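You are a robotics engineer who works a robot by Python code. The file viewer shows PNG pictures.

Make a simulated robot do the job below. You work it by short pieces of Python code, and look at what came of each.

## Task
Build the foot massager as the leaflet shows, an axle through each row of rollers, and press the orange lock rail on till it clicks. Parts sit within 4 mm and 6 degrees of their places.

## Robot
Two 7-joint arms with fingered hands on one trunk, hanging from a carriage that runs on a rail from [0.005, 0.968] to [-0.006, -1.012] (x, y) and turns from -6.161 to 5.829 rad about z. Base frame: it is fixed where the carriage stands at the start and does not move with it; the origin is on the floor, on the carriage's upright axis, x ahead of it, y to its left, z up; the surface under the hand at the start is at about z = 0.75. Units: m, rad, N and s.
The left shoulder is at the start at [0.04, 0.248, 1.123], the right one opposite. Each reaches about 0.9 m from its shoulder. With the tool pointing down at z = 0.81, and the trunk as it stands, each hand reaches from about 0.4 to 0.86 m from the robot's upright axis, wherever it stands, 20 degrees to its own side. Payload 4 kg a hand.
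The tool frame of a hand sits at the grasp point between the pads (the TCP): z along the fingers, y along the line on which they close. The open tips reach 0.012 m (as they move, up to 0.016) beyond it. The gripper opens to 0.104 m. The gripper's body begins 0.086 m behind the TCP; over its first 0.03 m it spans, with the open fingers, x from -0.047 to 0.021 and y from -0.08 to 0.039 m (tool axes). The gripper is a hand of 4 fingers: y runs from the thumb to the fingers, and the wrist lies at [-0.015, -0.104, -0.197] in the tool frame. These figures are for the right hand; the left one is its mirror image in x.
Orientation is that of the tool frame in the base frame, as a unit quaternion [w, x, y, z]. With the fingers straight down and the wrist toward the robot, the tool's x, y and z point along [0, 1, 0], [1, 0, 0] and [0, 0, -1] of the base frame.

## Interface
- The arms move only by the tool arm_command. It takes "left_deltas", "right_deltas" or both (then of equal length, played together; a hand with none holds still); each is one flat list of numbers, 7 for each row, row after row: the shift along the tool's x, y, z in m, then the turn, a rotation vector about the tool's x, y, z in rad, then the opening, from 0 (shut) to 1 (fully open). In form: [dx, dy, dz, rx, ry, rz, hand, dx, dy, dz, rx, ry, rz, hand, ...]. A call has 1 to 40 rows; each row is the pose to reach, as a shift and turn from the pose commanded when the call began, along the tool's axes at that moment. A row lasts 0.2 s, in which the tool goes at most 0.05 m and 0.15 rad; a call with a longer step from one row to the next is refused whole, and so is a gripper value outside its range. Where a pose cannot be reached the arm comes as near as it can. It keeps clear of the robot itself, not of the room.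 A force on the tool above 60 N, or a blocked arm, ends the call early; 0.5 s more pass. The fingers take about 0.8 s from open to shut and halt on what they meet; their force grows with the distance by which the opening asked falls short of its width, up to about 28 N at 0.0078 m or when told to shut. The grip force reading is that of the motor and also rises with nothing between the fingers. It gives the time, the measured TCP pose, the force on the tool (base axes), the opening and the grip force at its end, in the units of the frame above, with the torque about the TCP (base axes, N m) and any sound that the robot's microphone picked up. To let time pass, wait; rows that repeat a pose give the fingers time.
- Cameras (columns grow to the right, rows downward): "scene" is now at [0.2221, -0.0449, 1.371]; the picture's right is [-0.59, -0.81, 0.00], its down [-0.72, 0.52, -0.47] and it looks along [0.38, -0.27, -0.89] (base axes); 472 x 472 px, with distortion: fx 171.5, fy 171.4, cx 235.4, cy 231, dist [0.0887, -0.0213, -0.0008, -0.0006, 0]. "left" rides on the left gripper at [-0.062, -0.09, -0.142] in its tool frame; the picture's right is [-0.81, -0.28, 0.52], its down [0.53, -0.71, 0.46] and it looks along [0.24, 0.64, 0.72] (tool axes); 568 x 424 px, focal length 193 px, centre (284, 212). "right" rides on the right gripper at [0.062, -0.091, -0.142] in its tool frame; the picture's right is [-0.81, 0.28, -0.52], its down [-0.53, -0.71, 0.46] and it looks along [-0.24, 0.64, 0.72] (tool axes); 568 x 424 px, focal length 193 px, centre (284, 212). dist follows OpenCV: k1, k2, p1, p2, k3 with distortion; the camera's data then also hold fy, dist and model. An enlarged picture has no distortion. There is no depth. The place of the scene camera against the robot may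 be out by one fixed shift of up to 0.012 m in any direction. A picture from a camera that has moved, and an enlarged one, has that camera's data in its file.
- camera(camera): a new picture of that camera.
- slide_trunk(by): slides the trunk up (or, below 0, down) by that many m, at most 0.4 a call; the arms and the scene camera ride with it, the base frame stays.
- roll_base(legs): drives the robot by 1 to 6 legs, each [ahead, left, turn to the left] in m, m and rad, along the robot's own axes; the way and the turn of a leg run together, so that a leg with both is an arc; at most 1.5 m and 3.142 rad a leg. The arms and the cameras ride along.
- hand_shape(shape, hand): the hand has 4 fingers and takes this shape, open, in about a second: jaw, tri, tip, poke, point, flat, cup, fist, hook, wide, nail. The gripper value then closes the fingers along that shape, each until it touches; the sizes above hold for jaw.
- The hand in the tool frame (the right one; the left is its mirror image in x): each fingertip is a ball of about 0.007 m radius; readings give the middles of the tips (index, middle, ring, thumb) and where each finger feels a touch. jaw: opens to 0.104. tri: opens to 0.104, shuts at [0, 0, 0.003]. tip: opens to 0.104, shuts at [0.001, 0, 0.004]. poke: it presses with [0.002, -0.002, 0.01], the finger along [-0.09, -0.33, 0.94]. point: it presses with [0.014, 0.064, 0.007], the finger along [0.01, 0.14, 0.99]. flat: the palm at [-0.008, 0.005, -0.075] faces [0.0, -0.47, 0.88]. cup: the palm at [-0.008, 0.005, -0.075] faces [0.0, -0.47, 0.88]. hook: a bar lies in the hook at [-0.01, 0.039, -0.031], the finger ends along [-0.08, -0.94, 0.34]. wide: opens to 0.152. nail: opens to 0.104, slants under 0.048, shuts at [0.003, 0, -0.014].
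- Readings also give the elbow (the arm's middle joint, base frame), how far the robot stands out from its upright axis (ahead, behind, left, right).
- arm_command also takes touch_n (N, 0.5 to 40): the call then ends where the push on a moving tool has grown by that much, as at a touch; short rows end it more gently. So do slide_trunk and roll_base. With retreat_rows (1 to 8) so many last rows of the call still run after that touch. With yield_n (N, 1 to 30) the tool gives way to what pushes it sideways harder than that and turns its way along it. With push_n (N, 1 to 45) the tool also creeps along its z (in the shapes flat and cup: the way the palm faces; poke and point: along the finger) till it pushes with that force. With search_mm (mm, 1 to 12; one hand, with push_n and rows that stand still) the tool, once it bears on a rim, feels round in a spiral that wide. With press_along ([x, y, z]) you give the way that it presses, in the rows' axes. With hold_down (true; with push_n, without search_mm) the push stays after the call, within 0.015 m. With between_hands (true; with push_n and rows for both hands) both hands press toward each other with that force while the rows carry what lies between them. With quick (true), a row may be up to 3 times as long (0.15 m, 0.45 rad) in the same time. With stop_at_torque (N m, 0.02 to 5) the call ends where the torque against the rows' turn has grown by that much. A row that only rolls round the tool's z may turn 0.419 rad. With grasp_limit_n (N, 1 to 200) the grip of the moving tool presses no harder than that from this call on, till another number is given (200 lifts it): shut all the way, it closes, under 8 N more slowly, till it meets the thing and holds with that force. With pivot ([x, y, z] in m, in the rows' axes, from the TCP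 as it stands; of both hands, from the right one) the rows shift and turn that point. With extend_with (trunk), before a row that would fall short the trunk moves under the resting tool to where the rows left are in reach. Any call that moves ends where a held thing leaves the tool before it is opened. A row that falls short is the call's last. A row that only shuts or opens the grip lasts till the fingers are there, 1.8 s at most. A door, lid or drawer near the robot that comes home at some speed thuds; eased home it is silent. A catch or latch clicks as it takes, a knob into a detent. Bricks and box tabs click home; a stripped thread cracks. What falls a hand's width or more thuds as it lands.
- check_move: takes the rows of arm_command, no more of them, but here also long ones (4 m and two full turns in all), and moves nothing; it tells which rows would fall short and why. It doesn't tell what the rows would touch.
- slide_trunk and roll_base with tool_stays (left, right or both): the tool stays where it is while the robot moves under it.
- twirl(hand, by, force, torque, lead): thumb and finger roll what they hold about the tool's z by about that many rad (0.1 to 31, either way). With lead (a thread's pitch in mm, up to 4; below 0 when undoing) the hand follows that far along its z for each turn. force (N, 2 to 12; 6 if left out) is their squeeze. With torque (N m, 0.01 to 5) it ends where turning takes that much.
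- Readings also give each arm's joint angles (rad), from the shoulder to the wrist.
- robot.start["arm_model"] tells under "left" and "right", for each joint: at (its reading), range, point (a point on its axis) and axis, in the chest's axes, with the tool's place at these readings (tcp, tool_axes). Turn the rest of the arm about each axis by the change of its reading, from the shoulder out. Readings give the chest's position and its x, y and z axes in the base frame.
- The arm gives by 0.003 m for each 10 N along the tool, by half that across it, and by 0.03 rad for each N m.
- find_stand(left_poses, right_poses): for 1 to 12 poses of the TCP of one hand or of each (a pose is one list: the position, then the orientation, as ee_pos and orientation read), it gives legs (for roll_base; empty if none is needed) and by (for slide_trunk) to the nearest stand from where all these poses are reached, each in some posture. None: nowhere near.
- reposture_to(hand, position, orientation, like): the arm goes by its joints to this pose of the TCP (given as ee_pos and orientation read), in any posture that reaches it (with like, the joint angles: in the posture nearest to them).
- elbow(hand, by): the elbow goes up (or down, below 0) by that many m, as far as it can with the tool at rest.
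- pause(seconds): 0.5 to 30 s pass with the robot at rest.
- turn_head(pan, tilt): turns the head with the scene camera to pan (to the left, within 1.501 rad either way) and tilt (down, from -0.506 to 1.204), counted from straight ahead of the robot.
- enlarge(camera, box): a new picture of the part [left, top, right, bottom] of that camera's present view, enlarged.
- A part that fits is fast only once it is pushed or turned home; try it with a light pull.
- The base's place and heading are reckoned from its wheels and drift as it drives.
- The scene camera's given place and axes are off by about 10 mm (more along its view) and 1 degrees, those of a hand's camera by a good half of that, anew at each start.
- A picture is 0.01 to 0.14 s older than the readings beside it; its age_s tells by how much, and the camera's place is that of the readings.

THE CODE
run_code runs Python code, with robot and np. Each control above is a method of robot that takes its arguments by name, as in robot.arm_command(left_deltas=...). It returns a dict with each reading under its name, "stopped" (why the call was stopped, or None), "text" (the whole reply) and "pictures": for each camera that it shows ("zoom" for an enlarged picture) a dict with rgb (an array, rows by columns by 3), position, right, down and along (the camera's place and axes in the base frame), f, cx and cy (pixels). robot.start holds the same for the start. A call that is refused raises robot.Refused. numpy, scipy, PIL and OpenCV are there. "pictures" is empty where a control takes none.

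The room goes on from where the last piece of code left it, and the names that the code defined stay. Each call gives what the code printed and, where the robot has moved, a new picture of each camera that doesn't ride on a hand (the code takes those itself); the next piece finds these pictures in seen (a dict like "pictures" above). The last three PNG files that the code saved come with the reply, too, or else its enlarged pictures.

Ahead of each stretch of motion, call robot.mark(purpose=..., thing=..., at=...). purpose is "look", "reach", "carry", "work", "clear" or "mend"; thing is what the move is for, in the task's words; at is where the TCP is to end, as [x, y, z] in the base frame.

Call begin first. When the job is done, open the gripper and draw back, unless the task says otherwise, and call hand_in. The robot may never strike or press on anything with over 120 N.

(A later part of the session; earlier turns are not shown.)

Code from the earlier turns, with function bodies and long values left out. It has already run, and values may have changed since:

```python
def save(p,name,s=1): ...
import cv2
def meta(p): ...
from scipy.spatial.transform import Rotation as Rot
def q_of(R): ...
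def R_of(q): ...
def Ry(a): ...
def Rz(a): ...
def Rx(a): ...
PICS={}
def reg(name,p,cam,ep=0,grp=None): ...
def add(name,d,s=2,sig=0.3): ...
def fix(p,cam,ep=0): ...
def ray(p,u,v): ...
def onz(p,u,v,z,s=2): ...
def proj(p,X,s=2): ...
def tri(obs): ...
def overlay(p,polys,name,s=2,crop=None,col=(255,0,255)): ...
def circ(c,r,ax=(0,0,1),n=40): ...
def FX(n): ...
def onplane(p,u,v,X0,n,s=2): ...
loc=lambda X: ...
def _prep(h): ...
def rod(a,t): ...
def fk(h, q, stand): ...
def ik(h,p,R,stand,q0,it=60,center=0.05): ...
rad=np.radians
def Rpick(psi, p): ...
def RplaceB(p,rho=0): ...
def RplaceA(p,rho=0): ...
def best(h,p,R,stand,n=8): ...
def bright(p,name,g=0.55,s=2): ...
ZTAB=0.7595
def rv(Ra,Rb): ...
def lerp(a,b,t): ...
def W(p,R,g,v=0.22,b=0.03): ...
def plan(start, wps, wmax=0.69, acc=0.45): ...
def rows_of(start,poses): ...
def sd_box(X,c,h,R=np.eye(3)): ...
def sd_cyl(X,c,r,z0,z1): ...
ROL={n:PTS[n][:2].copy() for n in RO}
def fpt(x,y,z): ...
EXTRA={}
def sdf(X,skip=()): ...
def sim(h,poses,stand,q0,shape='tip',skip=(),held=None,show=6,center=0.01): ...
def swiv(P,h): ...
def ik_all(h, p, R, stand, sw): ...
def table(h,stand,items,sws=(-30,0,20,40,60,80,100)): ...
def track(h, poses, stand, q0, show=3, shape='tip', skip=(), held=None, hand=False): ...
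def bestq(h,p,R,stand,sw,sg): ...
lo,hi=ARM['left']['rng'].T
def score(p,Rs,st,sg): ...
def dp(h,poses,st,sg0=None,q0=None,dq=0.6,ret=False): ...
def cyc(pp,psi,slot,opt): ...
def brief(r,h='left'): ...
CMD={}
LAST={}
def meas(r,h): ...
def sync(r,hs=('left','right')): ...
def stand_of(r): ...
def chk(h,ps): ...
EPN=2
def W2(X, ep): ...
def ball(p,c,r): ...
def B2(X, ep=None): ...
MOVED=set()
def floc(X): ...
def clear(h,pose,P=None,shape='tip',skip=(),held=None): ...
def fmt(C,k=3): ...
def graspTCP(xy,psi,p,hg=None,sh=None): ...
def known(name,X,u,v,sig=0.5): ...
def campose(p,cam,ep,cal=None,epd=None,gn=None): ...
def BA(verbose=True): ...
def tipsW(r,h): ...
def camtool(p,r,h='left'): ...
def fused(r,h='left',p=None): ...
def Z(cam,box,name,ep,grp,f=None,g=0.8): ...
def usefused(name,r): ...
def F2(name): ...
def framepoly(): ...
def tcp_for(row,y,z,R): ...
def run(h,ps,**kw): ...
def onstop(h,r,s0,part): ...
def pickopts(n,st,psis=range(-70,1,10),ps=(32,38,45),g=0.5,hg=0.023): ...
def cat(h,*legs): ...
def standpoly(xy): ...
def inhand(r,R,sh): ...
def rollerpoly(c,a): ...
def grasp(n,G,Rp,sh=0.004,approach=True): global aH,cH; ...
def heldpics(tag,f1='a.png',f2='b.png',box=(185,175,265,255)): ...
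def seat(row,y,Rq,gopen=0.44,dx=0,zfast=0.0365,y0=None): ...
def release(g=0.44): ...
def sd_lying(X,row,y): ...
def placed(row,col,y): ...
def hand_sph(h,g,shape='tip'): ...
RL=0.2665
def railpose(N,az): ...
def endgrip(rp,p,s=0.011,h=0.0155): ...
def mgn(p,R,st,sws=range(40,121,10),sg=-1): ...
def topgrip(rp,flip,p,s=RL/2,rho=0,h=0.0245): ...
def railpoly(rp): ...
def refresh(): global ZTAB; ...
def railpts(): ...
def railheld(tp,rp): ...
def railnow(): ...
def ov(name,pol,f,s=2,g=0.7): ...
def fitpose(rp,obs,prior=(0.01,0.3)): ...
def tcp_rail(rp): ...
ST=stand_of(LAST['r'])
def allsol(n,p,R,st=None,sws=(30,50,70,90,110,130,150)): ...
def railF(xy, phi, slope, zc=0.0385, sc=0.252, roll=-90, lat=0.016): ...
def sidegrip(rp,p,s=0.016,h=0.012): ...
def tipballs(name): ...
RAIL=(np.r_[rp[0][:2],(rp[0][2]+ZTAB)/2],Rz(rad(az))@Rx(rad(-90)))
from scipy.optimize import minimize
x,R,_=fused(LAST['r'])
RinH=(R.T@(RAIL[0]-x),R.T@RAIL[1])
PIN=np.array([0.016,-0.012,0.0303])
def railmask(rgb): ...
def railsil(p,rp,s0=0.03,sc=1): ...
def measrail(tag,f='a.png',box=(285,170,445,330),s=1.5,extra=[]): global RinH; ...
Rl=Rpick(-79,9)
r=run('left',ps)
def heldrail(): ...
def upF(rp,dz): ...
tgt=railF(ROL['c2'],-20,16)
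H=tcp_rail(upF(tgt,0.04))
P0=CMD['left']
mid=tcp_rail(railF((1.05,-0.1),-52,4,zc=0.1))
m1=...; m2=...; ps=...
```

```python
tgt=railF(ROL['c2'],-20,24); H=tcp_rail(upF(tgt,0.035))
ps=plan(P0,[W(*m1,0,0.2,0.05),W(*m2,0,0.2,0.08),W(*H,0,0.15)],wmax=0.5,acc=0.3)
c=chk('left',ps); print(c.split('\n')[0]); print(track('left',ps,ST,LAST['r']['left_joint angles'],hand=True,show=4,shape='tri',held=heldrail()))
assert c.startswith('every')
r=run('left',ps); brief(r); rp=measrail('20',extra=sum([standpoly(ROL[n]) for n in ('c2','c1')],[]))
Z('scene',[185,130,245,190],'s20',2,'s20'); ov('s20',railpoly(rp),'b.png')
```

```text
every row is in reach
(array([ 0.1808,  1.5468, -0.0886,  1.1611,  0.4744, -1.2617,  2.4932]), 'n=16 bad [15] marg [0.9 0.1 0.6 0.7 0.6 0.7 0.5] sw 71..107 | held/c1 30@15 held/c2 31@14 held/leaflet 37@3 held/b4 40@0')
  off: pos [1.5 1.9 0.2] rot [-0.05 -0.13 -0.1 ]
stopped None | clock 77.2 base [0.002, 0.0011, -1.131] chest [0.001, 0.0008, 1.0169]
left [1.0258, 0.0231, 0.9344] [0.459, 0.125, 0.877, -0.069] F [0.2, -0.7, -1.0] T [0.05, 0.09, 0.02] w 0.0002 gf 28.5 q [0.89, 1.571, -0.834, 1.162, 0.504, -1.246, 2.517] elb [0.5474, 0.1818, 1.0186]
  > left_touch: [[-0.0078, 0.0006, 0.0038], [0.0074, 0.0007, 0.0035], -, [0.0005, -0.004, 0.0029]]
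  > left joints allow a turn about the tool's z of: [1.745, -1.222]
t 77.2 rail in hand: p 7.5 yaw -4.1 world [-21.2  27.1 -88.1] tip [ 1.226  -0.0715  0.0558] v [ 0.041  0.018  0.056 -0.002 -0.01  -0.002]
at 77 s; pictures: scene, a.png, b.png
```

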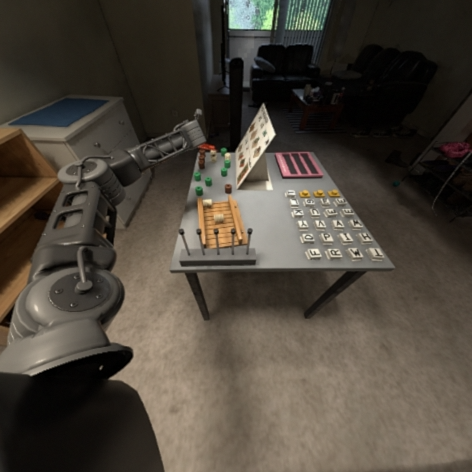

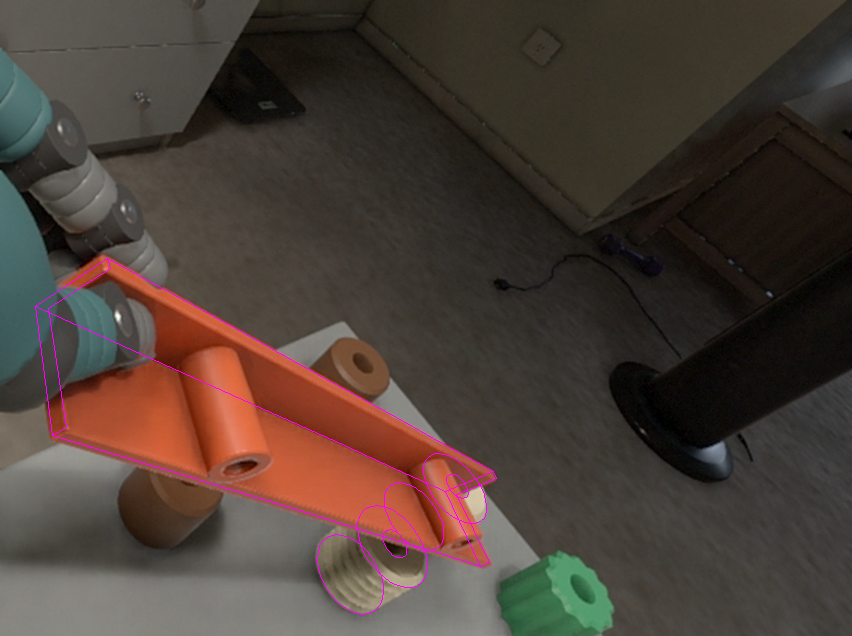

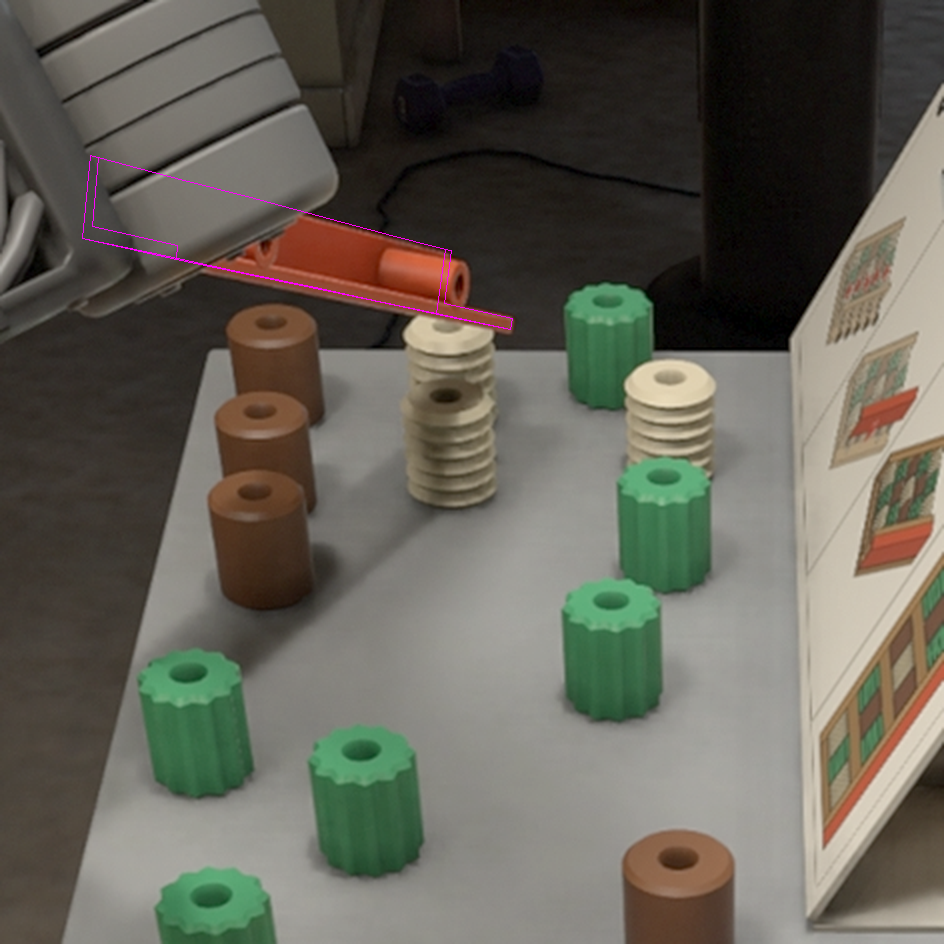

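```python
def pickbest(xy,others,ps=(37,),psis=range(-65,1,8),g=0.46,hg=0.026,ret=False):
    global ROL
    keep=ROL; ROL=others; b=(-1,None,None,'')
    try:
        for p in ps:
            for psi in psis:
                G,R=graspTCP(xy,psi,p,hg,0.003)
                if not [1 for sw in (75,95) for q in ik_all('left',G,R,ST,rad(sw)) if q[5]<0 and q[3]>0.33 and np.delete(np.minimum(q-lo,hi-q),3).min()>0.15]: continue
                C={k:v for k,v in clear('left',(G,R,g)).items() if k[1]!='table'}; m=min(list(C.values())+[0.03])
                if m>b[0]: b=(m,psi,p,fmt(C,2))
    finally: ROL=keep
    return b
oth={k:v for k,v in ROL.items() if k not in('c1','c2','c4')}
EXTRA['rail']=lambda X: sd_box(X,RAIL[0]+RAIL[1]@[RL/2,-0.0115,0.016],np.array([RL/2,0.0115,0.016]),RAIL[1])
for y in (-0.04,-0.055,-0.07,-0.085,-0.1,-0.115,-0.13):
    s=''
    for x in (0.95,0.97,0.99,1.01,1.03,1.05,1.07,1.09,1.1):
        d=min(np.linalg.norm(np.array([x,y])-c) for c in oth.values())
        b=pickbest((x,y),oth) if d>0.04 else (-1,None)
        s+=' %4.0f/%3s'%(b[0]*1000,b[1]) if b[1] is not None else '     -   '
    print('%.3f'%y,s)
del EXTRA['rail']
```

```text
-0.040      -        -        -      -3/-33   -4/-25    3/ -9    6/-65    2/-33     -   
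-0.055      -        -        -      -1/-41   -2/-33    2/-17    7/-65    4/-49     -   
-0.070      -        -      -2/-65   -5/-65   -3/-41    2/-25    5/-65    8/-33     -   
-0.085      -      -8/-33   -5/ -1   -5/-65   -3/-25    2/-33    7/-65    4/-49     -   
-0.100    -4/-49   -3/-25    0/ -9   10/ -1     -        -        -        -        -   
-0.115     4/-49    6/ -9   10/-17   10/ -9     -        -        -        -        -   
-0.130    -0/-17   10/-25   15/-17   11/-17     -        -        -        -        -
at 77 s; pictures: none, as the robot has not moved
```

```python
EXTRA['rail']=lambda X: sd_box(X,RAIL[0]+RAIL[1]@[RL/2,-0.0115,0.016],np.array([RL/2,0.0115,0.016]),RAIL[1])
for y in (-0.04,-0.055,-0.07,-0.085,-0.1,-0.115):
    s=''
    for x in (0.97,0.985,1.0,1.015,1.03,1.045,1.06,1.075,1.09):
        d=min(np.linalg.norm(np.array([x,y])-c) for c in oth.values())
        b=pickbest((x,y),oth,ps=(47,) if x<1.07 else (42,)) if d>0.04 else (-1,None)
        s+=' %4.0f/%3s'%(b[0]*1000,b[1]) if b[1] is not None else '     -   '
    print('%.3f'%y,s)
del EXTRA['rail']
```

```text
-0.040      -        -      -5/ -9   -1/-33    1/-17    6/ -9    3/-65    7/-57    6/-33
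-0.055      -        -       3/-41    2/-41    3/-33    8/-25   11/-17   11/-57    9/-41
-0.070      -        -       2/-65    6/-57    9/-57   13/-65   18/-65   11/-57     -   
-0.085    -6/-33   -3/ -9    1/-65    6/-65   11/-65   17/-65   14/-65    5/-57     -   
-0.100    -1/-25    2/ -9    9/ -1    5/ -9     -        -        -        -        -   
-0.115     8/-25   12/-17   16/ -9     -        -        -        -        -        -
at 77 s; pictures: none, as the robot has not moved
```

```python
def railD(xy,phi,pull,tilt=25,sc=0.25,zc=0.0385,lat=0.016):
    # underside tilted toward azimuth 'pull'; rail axis at azimuth phi lies in that face
    d=np.array([np.cos(rad(pull)),np.sin(rad(pull)),0]); n=d*np.sin(rad(tilt))-np.array([0,0,np.cos(rad(tilt))])  # outward normal of underside
    ax=np.array([np.cos(rad(phi)),np.sin(rad(phi)),0]); ax[2]=-(ax[:2]@n[:2])/n[2]; ax/=np.linalg.norm(ax)
    R=np.stack([ax,n,np.cross(ax,n)],1); c=np.r_[np.array(xy)-0.016*d[:2],ZTAB+zc]
    return (c-R@np.array([sc,0,lat]),R)
def press(rp,deg):
    # turn the hand about the pinch so that the tip would sink through the face
    piv=rp[0]+rp[1]@PIN; R=rp[1]@Rz(rad(deg)); return (piv-R@PIN,R)
rp=measrail('21',None)
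xy=ROL['c2']; phi=-20; pull=172
t0=railD(xy,phi,pull,26); print(np.degrees(Rot.from_matrix(t0[1]).as_euler('ZYX')),(press(t0,6)[0]+press(t0,6)[1]@[RL,0,0.016])[2]-ZTAB)
d=np.array([np.cos(rad(180)),np.sin(rad(180))])
ps=plan(CMD['left'],[W(*tcp_rail(press(t0,-1.5)),0,0.05,0.003),W(*tcp_rail(press(t0,6)),0,0.04,0.003),W(*tcp_rail(press(railD(xy+0.03*d,phi,pull,26),6)),0,0.04)],wmax=0.3)
c=chk('left',ps); print(len(ps),c.split('\n')[0]); assert c.startswith('every')
robot.mark(purpose='work',thing='far cream roller, drawn nearer with the rail',at=[float(v) for v in ps[-1][0]])
Hfree=RinH
r=run('left',ps); brief(r); rp=measrail('22',extra=standpoly(xy+0.03*d))
Z('scene',[190,135,240,185],'s22',2,'s22'); ov('s22',railpoly(rp)+standpoly(xy+0.03*d),'b.png')
```

```text
t 77.2 rail in hand: p 7.5 yaw -4.1 world [-21.2  27.1 -87.2] tip [ 1.226  -0.0714  0.0558] v [ 0.015 -0.001  0.    -0.002 -0.006 -0.003]
[-20.      25.5046 -95.2293] 0.00905106050069493
14 every row is in reach
  off: pos [0.4 1.7 0.3] rot [ 0.23 -0.16  0.19]
stopped None | clock 80.5 base [0.002, 0.0011, -1.131] chest [0.0011, 0.0007, 1.0169]
left [0.9986, 0.0259, 0.9023] [0.416, 0.064, 0.902, -0.095] F [0.6, 1.0, -0.4] T [-0.02, -0.03, 0.01] w 0.0002 gf 27.8 q [0.855, 1.6, -0.845, 1.213, 0.658, -1.34, 2.592] elb [0.5463, 0.1884, 1.0221]
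  > left_touch: [[-0.0082, -0.001, 0.0043], [0.0077, 0.0003, 0.002], -, [-0.0008, -0.0041, 0.0035]]
  > left joints allow a turn about the tool's z of: [1.92, -1.396]
t 80.5 rail in hand: p 13.0 yaw -4.4 world [-19.6  26.  -95.6] tip [ 1.2041 -0.0653  0.0307] v [-0.013 -0.001 -0.095 -0.002 -0.012 -0.001]
at 80 s; pictures: scene, a.png, b.png
```

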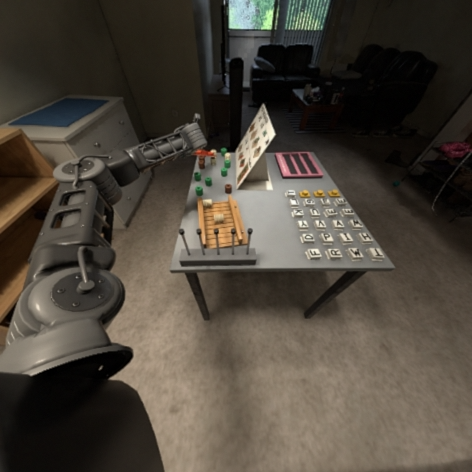

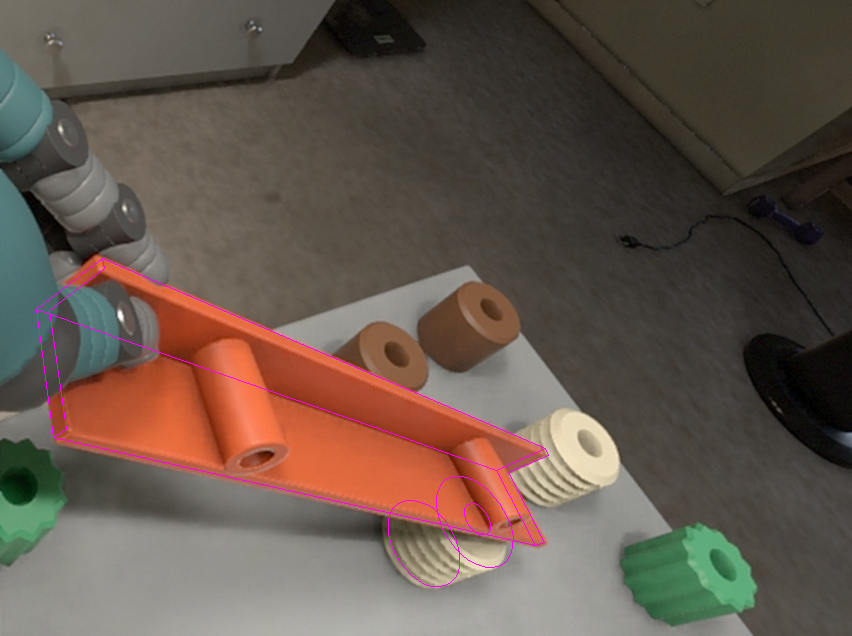

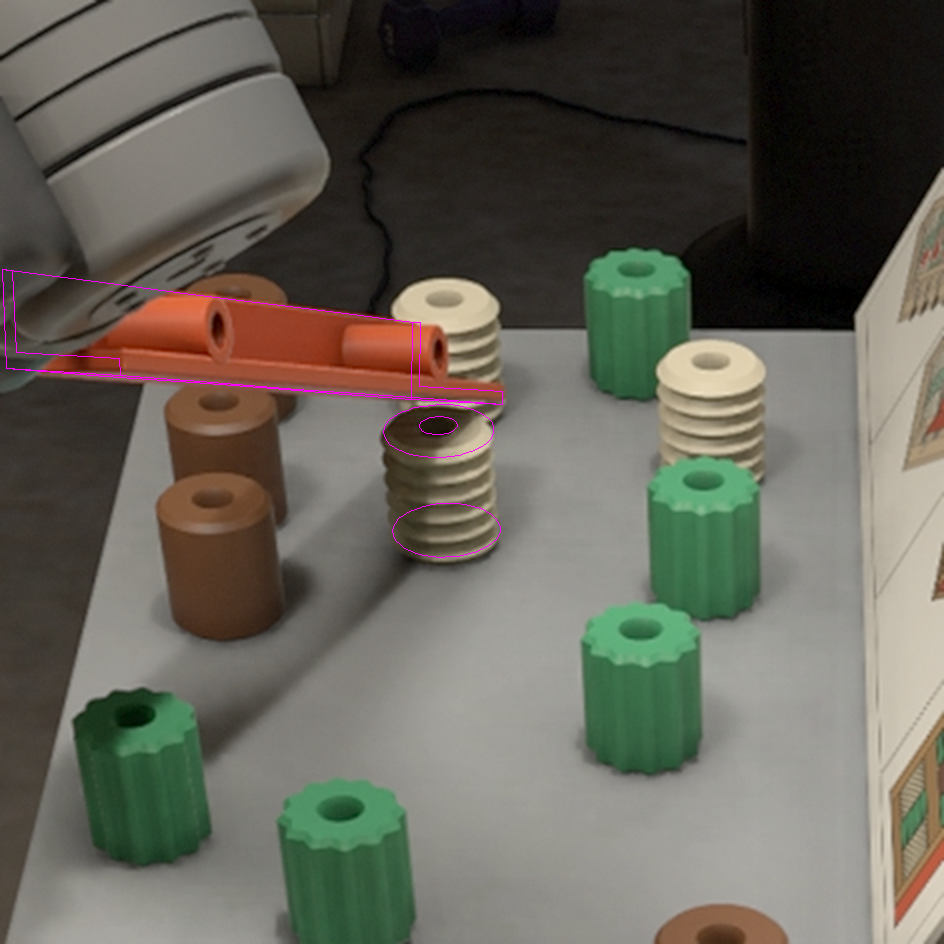

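```python
RinH=Hfree
def dragwps(keys,pr=6,tilt=26,v=0.07,sc=0.25,step=0.025):
    wp=[]
    for a,b in zip(keys[:-1],keys[1:]):
        a=np.array(a,float);b=np.array(b,float); n=max(1,int(np.linalg.norm(b[:2]-a[:2])/step))
        for t in np.linspace(0,1,n+1)[1:]:
            k=a*(1-t)+b*t; wp.append(W(*tcp_rail(press(railD(k[:2],k[2],k[3],tilt if len(k)<5 else k[4],sc),pr)),0,v,0.01))
    return wp
keys=[(1.1745,-0.0614,-20,172),(1.06,-0.070,-20,182),(1.005,-0.098,-20,192)]
ps=plan(CMD['left'],dragwps(keys),wmax=0.3,acc=0.2)
c=chk('left',ps); print(len(ps),c.split('\n')[0]); print(track('left',ps,ST,LAST['r']['left_joint angles'],hand=True,show=4,shape='tri'))
assert c.startswith('every')
robot.mark(purpose='work',thing='far cream roller, drawn nearer with the rail',at=[float(v) for v in ps[-1][0]])
r=run('left',ps); brief(r); rp=measrail('23',extra=standpoly(keys[-1][:2])); RinH=Hfree
Z('scene',[185,145,245,205],'s23',2,'s23'); ov('s23',railpoly(rp)+standpoly(keys[-1][:2]),'b.png')
```

```text
14 every row is in reach
(array([ 1.733 ,  1.8852, -1.6788,  1.9672,  0.6548, -1.7053,  2.9717]), 'n=14 bad [] marg [1.2 0.7 0.9 0.5 2.  0.3 0. ] sw 77..93 | ')
  off: pos [0.2 0.4 0.6] rot [0.02 0.05 0.15]
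stopped None | clock 83.8 base [0.002, 0.0011, -1.131] chest [0.001, 0.0006, 1.0165]
left [0.8228, -0.0031, 0.8891] [0.423, 0.008, 0.894, -0.148] F [0.5, 0.1, 0.0] T [0.03, -0.03, 0.01] w 0.0002 gf 27.7 q [1.571, 1.88, -1.553, 1.965, 0.696, -1.682, 3.012] elb [0.5004, 0.268, 1.0187]
  > left_touch: [[-0.0095, 0.0, 0.0037], [0.008, 0.0008, 0.0036], -, [-0.0006, -0.0049, 0.0034]]
  > left joints allow a turn about the tool's z of: [2.618, 0.0]
t 83.8 rail in hand: p 14.0 yaw -4.1 world [ -19.2   22.2 -103.6] tip [ 1.0375 -0.0966  0.0344] v [-0.008 -0.009 -0.113 -0.    -0.007  0.003]
at 84 s; pictures: scene, a.png, b.png
```

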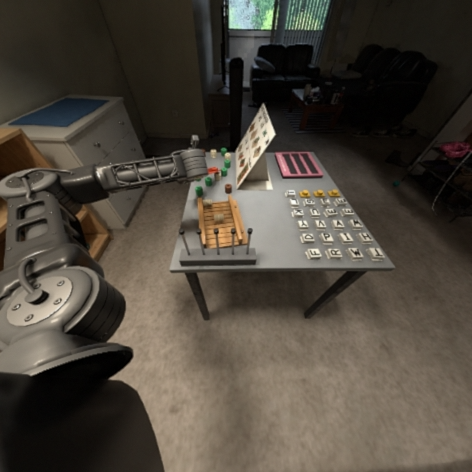

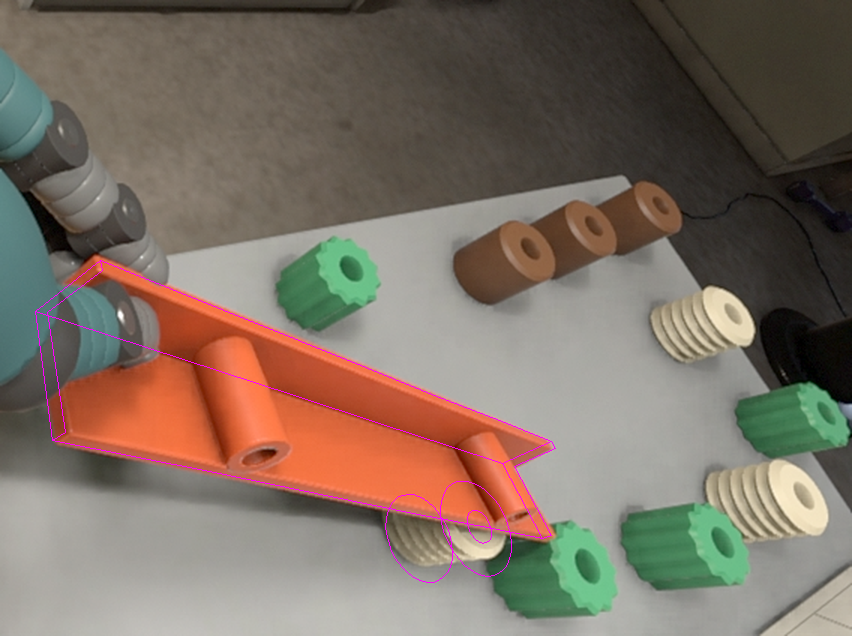

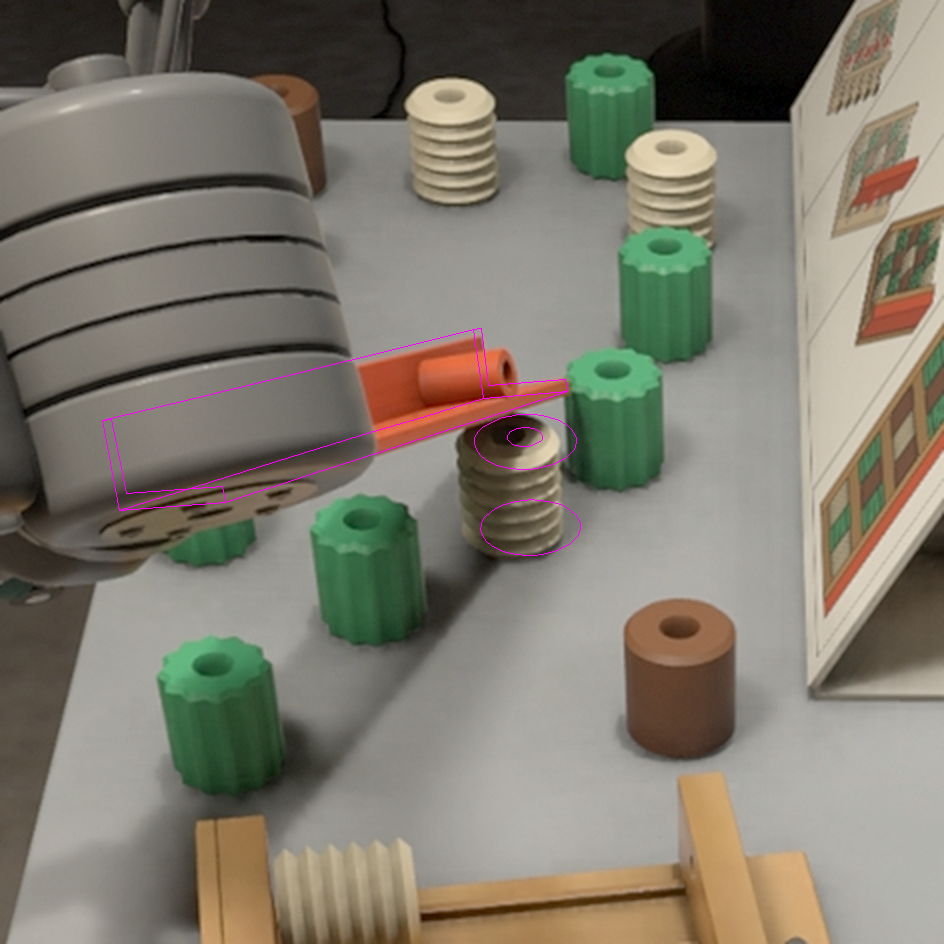

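```python
keys=[(1.005,-0.098,-20,192),(0.99,-0.120,-24,195)]
wp=dragwps(keys,v=0.04); end=railD(keys[-1][:2],-24,195,26)
wp[-1]['b']=0.002
wp+=[W(*tcp_rail(press(end,-3)),0,0.06,0.005),W(*tcp_rail(upF(press(end,-5),0.03)),0,0.1,0.03)]
t1=railD(ROL['c1'],-17,172,23); H=tcp_rail(upF(t1,0.04))
wp+=[W(*tcp_rail(upF(railD((1.15,-0.07),-20,175,23),0.06)),0,0.2,0.05),W(*H,0,0.15)]
ps=plan(CMD['left'],wp,wmax=0.4,acc=0.3)
c=chk('left',ps); print(len(ps),c.split('\n')[0]); print(track('left',ps,ST,LAST['r']['left_joint angles'],hand=True,show=4,shape='tri'))
allsol('c1',*tcp_rail(press(t1,6)),sws=(90,)); allsol('c1',*tcp_rail(press(railD(ROL['c1'],-15,172,19),6)),sws=(90,))
```

```text
17 every row is in reach
(array([ 1.1461,  1.2469, -0.7193,  0.6764,  0.2137, -1.1497,  2.4261]), 'n=17 bad [13] marg [0.6 0.5 0.5 0.4 2.2 0.3 0. ] sw 94..116 | ')
c1 [1.08  0.018 0.893] 
    sw90 mg0.5 [ 1.5  1.2 -1.5  0.5  0.7 -1.1  2.5]
    sw90 mg0.4 [ 1.5  1.2 -1.5  0.5 -2.5  1.1 -0.7]
c1 [1.071 0.012 0.878] 
    sw90 mg0.4 [ 1.4  1.3 -1.4  0.7  0.5 -1.1  2.6]
    sw90 mg0.2 [ 1.4  1.3 -1.4  0.7 -2.6  1.1 -0.5]
at 84 s; pictures: scene
```

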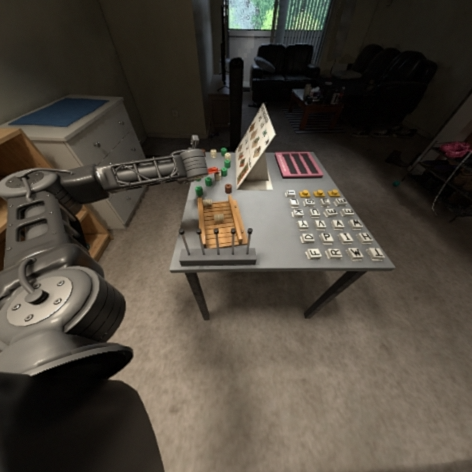

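```python
r=run('left',ps); brief(r); rp=measrail('24',extra=standpoly(ROL['c1']))
Z('scene',[185,135,255,205],'s24',2,'s24'); ov('s24',railpoly(rp)+standpoly((0.99,-0.115))+standpoly(ROL['g3']),'b.png')
```

```text
off: pos [ 2.  -0.5 -0.5] rot [-0.05  0.16  0.16]
stopped None | clock 87.6 base [0.002, 0.0011, -1.131] chest [0.0007, -0.0007, 1.0182]
left [1.082, 0.0171, 0.9318] [0.485, 0.045, 0.869, -0.091] F [-0.2, -0.2, -0.4] T [0.05, 0.06, -0.01] w 0.0002 gf 27.9 q [1.89, 1.285, -2.063, 0.667, 0.756, -1.049, 2.634] elb [0.5654, 0.0932, 1.0421]
  > left_touch: [[-0.0097, 0.0, 0.0042], [0.0101, 0.002, 0.0041], -, [-0.0006, -0.0045, 0.0036]]
  > left joints allow a turn about the tool's z of: [1.745, -0.349]
t 87.6 rail in hand: p 7.9 yaw -6.3 world [-19.2  22.1 -93.9] tip [ 1.2944 -0.0743  0.0755] v [ 0.011  0.039 -0.011 -0.005 -0.019  0.01 ]
at 88 s; pictures: scene, a.png, b.png
```

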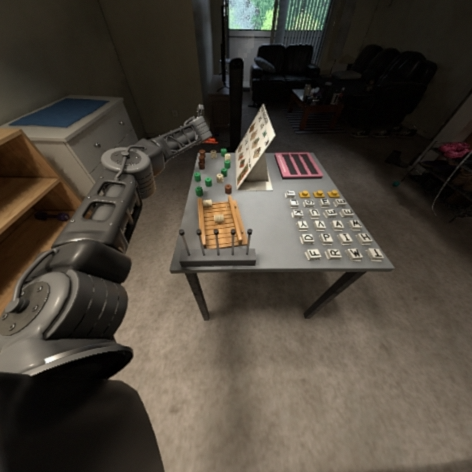

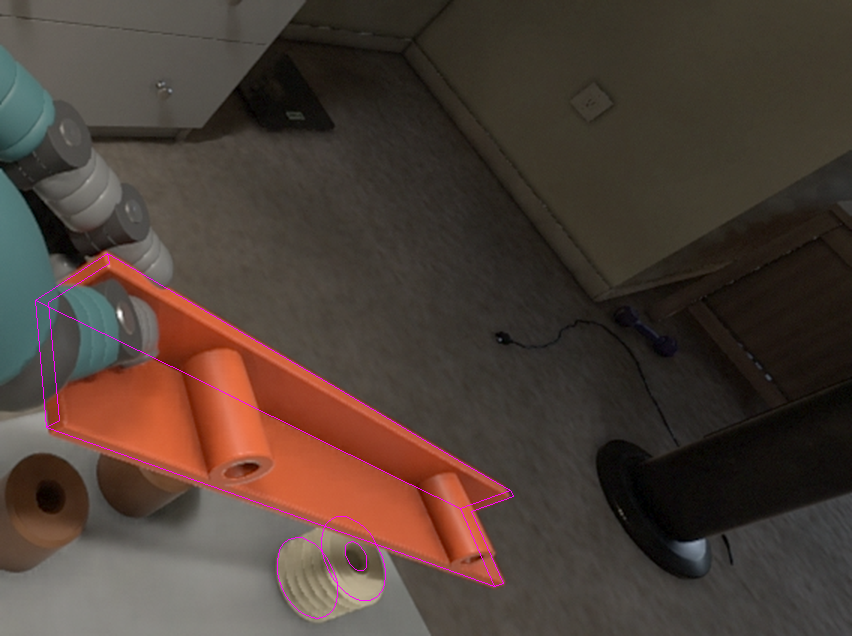

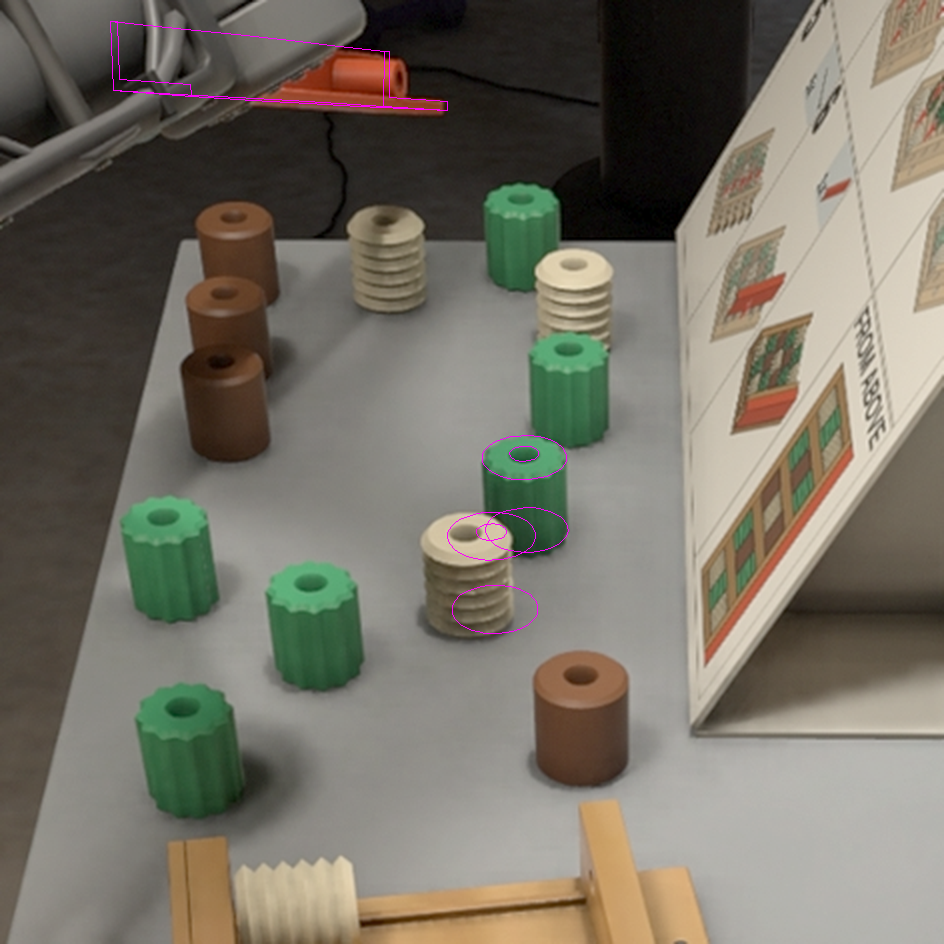

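```python
ZTOP=0.7887
def loc(name,u,v,s=2): return onz(F2(name),u,v,ZTOP,s)[:2]
print('g3 check',loc('s24',524,454),ROL['g3']); ROL['c2']=loc('s24',465,533); MOVED|={'c2','c1','c4'}; print(ROL['c2'])
A_={k:v for k,v in ROL.items() if k not in('c1','c2','c4')}
for B_,C_ in [((1.035,-0.058),(1.083,-0.062)),((1.04,-0.062),(1.085,-0.06))]:
    print(pickbest(ROL['c2'],dict(A_,c1=np.array(B_),c4=np.array(C_)),ps=(40,47)),pickbest(B_,dict(A_,c4=np.array(C_)),ps=(40,47)),pickbest(C_,A_,ps=(38,42)))
def dragplan(xy,keys,tilt,nxt=None,pr=6,v=0.075):
    k0=keys[0]; t0=railD(xy,k0[2],k0[3],k0[4] if len(k0)>4 else tilt)
    wp=[W(*tcp_rail(press(t0,-1.5)),0,0.07,0.003),W(*tcp_rail(press(t0,pr)),0,0.05,0.003)]+dragwps(keys,pr,tilt,v); wp[-1]['b']=0.002
    k=keys[-1]; end=railD(k[:2],k[2],k[3],k[4] if len(k)>4 else tilt)
    wp+=[W(*tcp_rail(press(end,-3)),0,0.07,0.005),W(*tcp_rail(upF(press(end,-5),0.03)),0,0.1,0.03)]
    if nxt is not None: wp+=nxt
    return plan(CMD['left'],wp,wmax=0.4,acc=0.3)
Hfree=RinH
t2=railD(ROL['c4'],-26,150,24)
ps=dragplan(ROL['c1'],[(*ROL['c1'],-18,172,22),(1.15,-0.06,-22,174,25),(1.037,-0.061,-27,174,25)],22,[W(*tcp_rail(upF(railD((1.14,-0.11),-26,160,24),0.055)),0,0.2,0.04),W(*tcp_rail(upF(t2,0.04)),0,0.15)])
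c=chk('left',ps); print(len(ps),c.split('\n')[0]); print(track('left',ps,ST,LAST['r']['left_joint angles'],hand=True,show=4,shape='tri'))
```

```text
g3 check [ 1.0502 -0.127 ] [ 1.05   -0.1274]
[ 0.9897 -0.1043]
(np.float64(0.00669320176216829), -9, 47, 'fing/g5 7 curl/g5 10') (np.float64(0.004997610637300646), -33, 47, 'curl/g5 5 curl/g4 5') (np.float64(0.010563193020669506), -49, 42, 'palm/g4 11 fing/b3 17')
(np.float64(0.00669320176216829), -9, 47, 'fing/g5 7 curl/g5 10') (np.float64(0.007480847990776043), -33, 47, 'curl/g5 7 knuck/g4 9') (np.float64(0.010896677573838942), -49, 42, 'palm/g4 11 fing/b3 14')
33 every row is in reach
(array([ 1.8143,  1.3522, -1.8542,  0.9312,  0.5686, -1.1479,  2.5829]), 'n=33 bad [] marg [0.5 0.5 0.4 0.5 2.1 0.4 0.3] sw 78..106 | ')
at 88 s; pictures: scene
```

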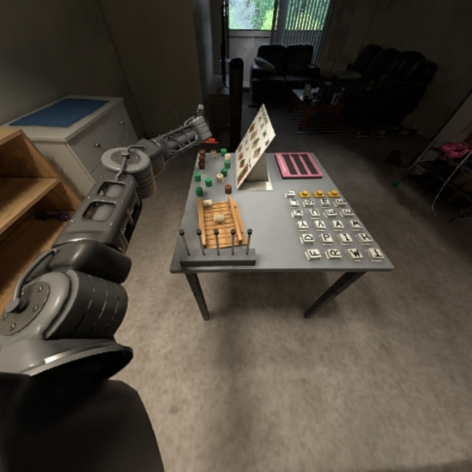

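```python
robot.mark(purpose='work',thing='far cream roller, drawn nearer with the rail',at=[float(v) for v in tcp_rail(railD((1.037,-0.061),-27,174,25))[0]])
r=run('left',ps); brief(r); rp=measrail('25',extra=standpoly(ROL['c4']))
Z('scene',[185,135,255,205],'s25',2,'s25'); ov('s25',railpoly(rp)+standpoly((1.037,-0.061)),'b.png')
```

```text
off: pos [-0.8  1.4  1.6] rot [-0.03  0.06  0.15]
stopped None | clock 94.7 base [0.002, 0.0011, -1.131] chest [-0.0001, 0.0012, 1.0174]
left [1.0492, -0.0492, 0.9383] [0.475, 0.134, 0.865, -0.087] F [0.6, 0.1, -0.3] T [0.06, 0.07, 0.01] w 0.0002 gf 28.2 q [1.946, 1.342, -2.04, 0.935, 0.614, -1.138, 2.613] elb [0.5665, 0.1126, 1.0405]
  > left_touch: [[-0.008, -0.0002, 0.004], [0.0111, 0.0007, 0.0029], -, [0.0003, -0.0035, 0.0029]]
  > left joints allow a turn about the tool's z of: [1.745, -0.698]
t 94.7 rail in hand: p 6.8 yaw -6.5 world [-26.1  25.1 -88.4] tip [ 1.2447 -0.1624  0.0682] v [ 0.002  0.004  0.019  0.     0.017 -0.014]
at 95 s; pictures: scene, a.png, b.png
```

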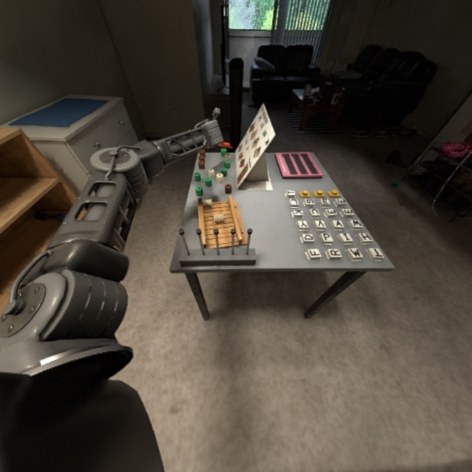

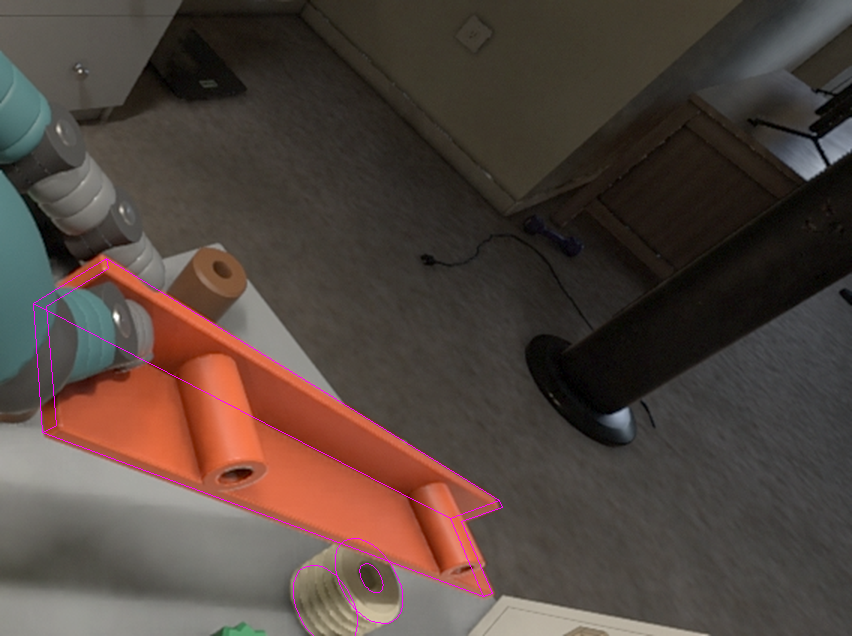

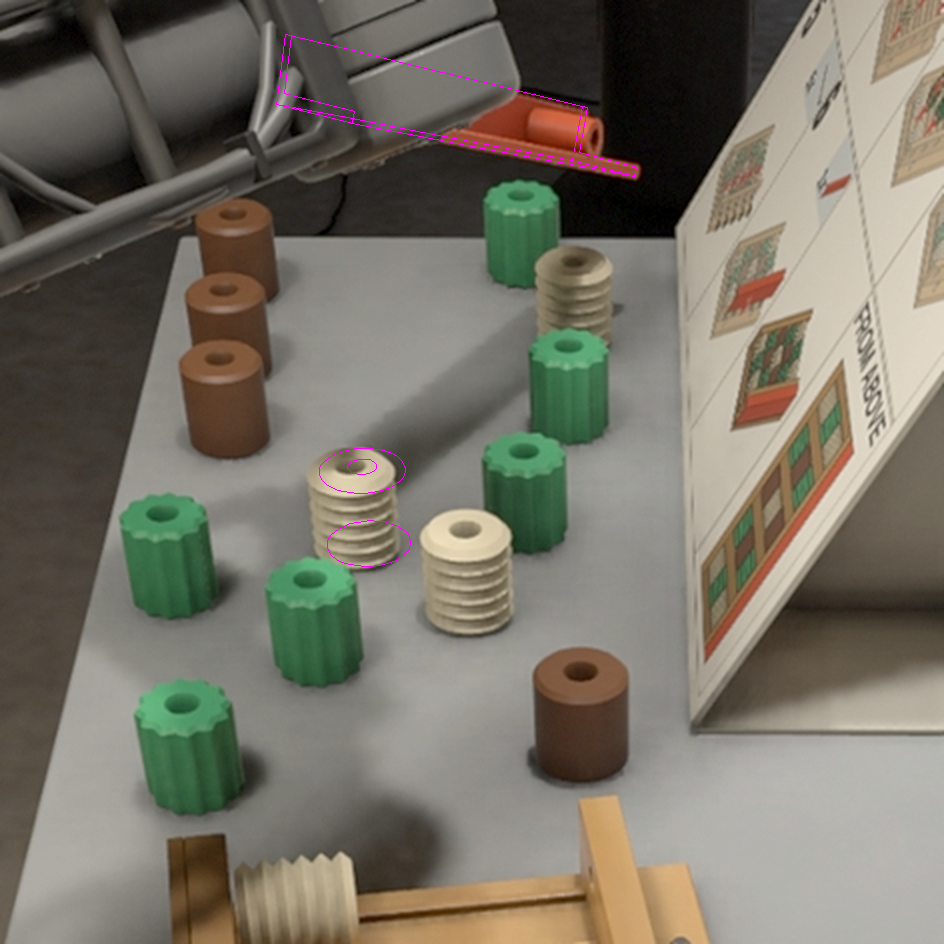

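```python
ROL['c1']=loc('s25',350,466); print(ROL['c1']); Hfree=RinH
ps=dragplan(ROL['c4'],[(*ROL['c4'],-28,148,24),(1.15,-0.094,-28,152,25),(1.086,-0.070,-28,163,25)],24,[W(*tcp_rail(upF(railD((1.07,-0.08),-34,150,25),0.06)),0,0.15)])
c=chk('left',ps); print(len(ps),c.split('\n')[0]); print(track('left',ps,ST,LAST['r']['left_joint angles'],hand=True,show=4,shape='tri',held=heldrail(),skip=['c4']))
assert c.startswith('every')
robot.mark(purpose='work',thing='far cream roller, drawn nearer with the rail',at=[float(v) for v in tcp_rail(railD((1.086,-0.07),-28,163,25))[0]])
r=run('left',ps); brief(r); rp=measrail('26')
Z('scene',[185,135,255,205],'s26',2,'s26'); ov('s26',standpoly((1.086,-0.07))+standpoly(ROL['c1']),'b.png')
```

```text
[ 1.038  -0.0558]
25 every row is in reach
(array([-0.5523,  1.0952,  1.0789,  1.745 ,  0.2865, -1.4602,  2.1835]), 'n=25 bad [10] marg [0.6 1.  0.5 0.8 2.2 0.5 0.3] sw 82..124 | held/c1 4@17 held/table 8@16 held/g2 9@8 held/leaflet 16@3')
  off: pos [-0.   0.5  0.4] rot [0.07 0.14 0.26]
stopped None | clock 99.9 base [0.002, 0.0011, -1.131] chest [0.0002, 0.0001, 1.019]
left [0.9179, 0.0443, 0.9611] [0.461, 0.169, 0.861, -0.134] F [1.2, -0.2, -2.1] T [0.01, 0.01, 0.0] w 0.0002 gf 28.4 q [2.075, 1.965, -1.778, 1.744, 0.449, -1.386, 2.391] elb [0.4871, 0.2718, 0.9633]
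  > left_touch: [[-0.0081, -0.001, 0.0034], [0.0079, 0.0006, 0.003], -, [-0.0005, -0.0054, 0.0027]]
  > left joints allow a turn about the tool's z of: [6.283, -1.047]
t 99.9 rail in hand: p 4.6 yaw -4.2 world [-31.6  27.6 -89.7] tip [ 1.0969 -0.085   0.0803] v [ 0.018 -0.035  0.044 -0.002  0.006 -0.005]
at 100 s; pictures: scene, a.png, b.png
```

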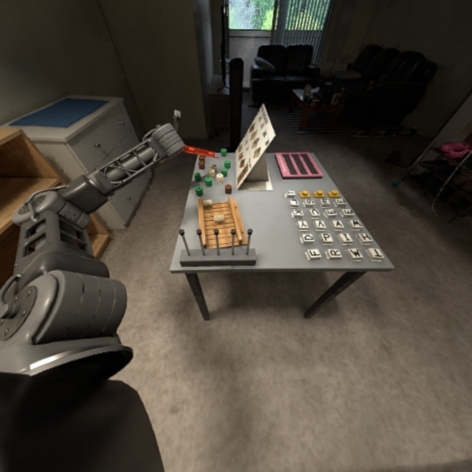

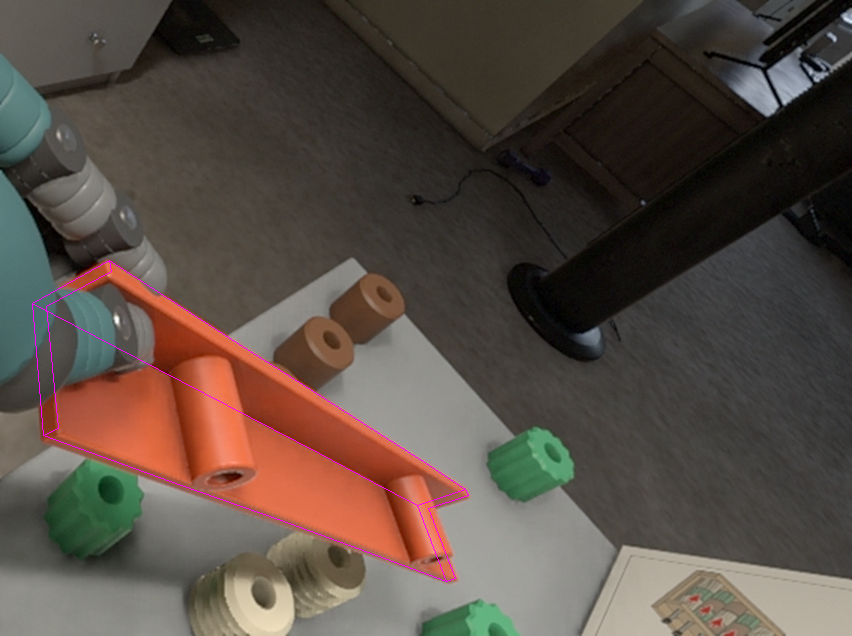

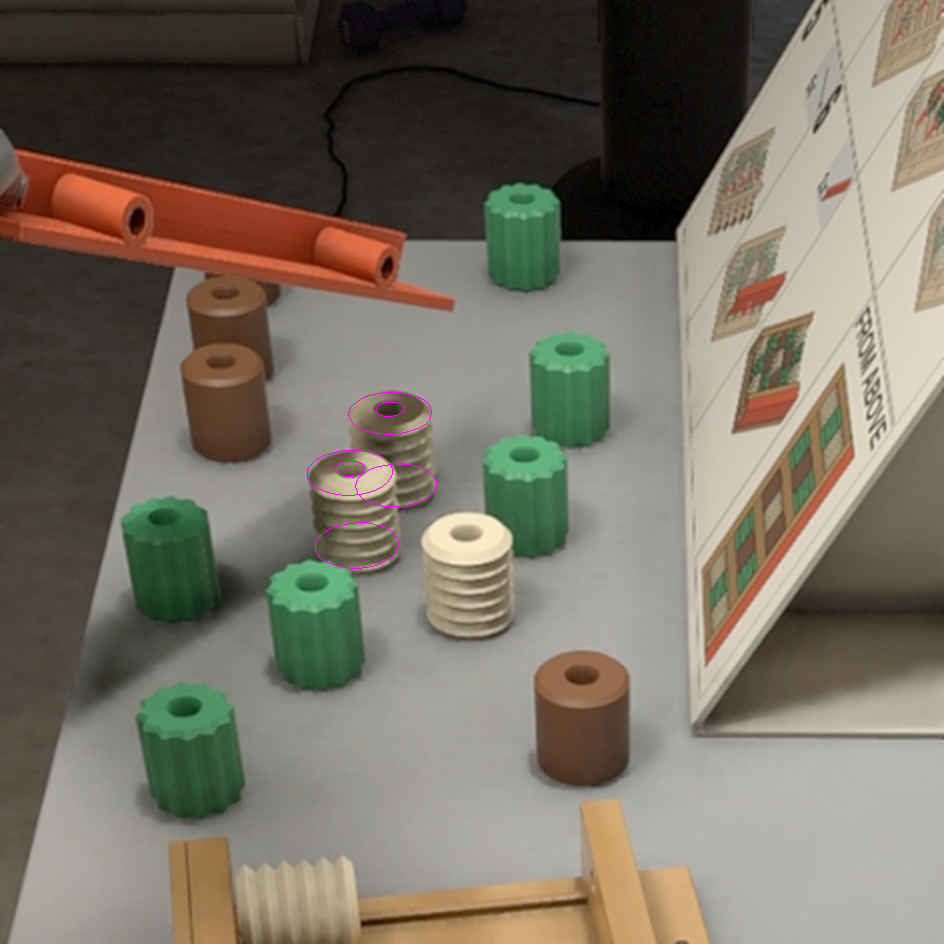

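```python
ROL['c4']=loc('s26',390,409); print(ROL['c4'])
LAY=(np.array([0.797,0.0835,ZTAB-0.0005]),Rz(rad(-83))@Rx(rad(-90)))
def tilt_tip(rp,deg,dz):  # raise the gripped end: turn about the tip
    tip=rp[0]+rp[1]@[RL,0,0.016]; R=rp[1]@Rz(rad(deg)); return (tip+[0,0,dz]-R@np.array([RL,0,0.016]),R)
for a,b in [(24,10),(26,16),(20,6)]:
    m2=tcp_rail(railF((0.93,-0.11),-62,a,zc=0.095)); m1=tcp_rail(tilt_tip(LAY,b,0.075))
    ps=plan(CMD['left'],[W(*m2,0,0.2,0.06),W(*m1,0,0.18)],wmax=0.5,acc=0.3)
    full=ps+plan(ps[-1],[W(*tcp_rail(tilt_tip(LAY,4,0.0)),0,0.1,0.01),W(*tcp_rail(LAY),0,0.1)])
    c=chk('left',full); print(len(ps),c.split('\n')[0]); print(track('left',ps,ST,LAST['r']['left_joint angles'],hand=True,show=4,shape='tri',held=heldrail()))
    if c.startswith('every'): break
```

```text
[ 1.0867 -0.0697]
12 every row is in reach
(array([ 2.1643,  2.486 , -1.8162,  1.7153,  1.751 , -0.5787,  0.8649]), 'n=12 bad [] marg [0.8 0.1 0.7 0.6 1.1 0.7 0.6] sw 107..115 | held/b4 39@9 held/wallR 41@11 held/leaflet 41@9 held/c4 43@0')
at 100 s; pictures: scene
```

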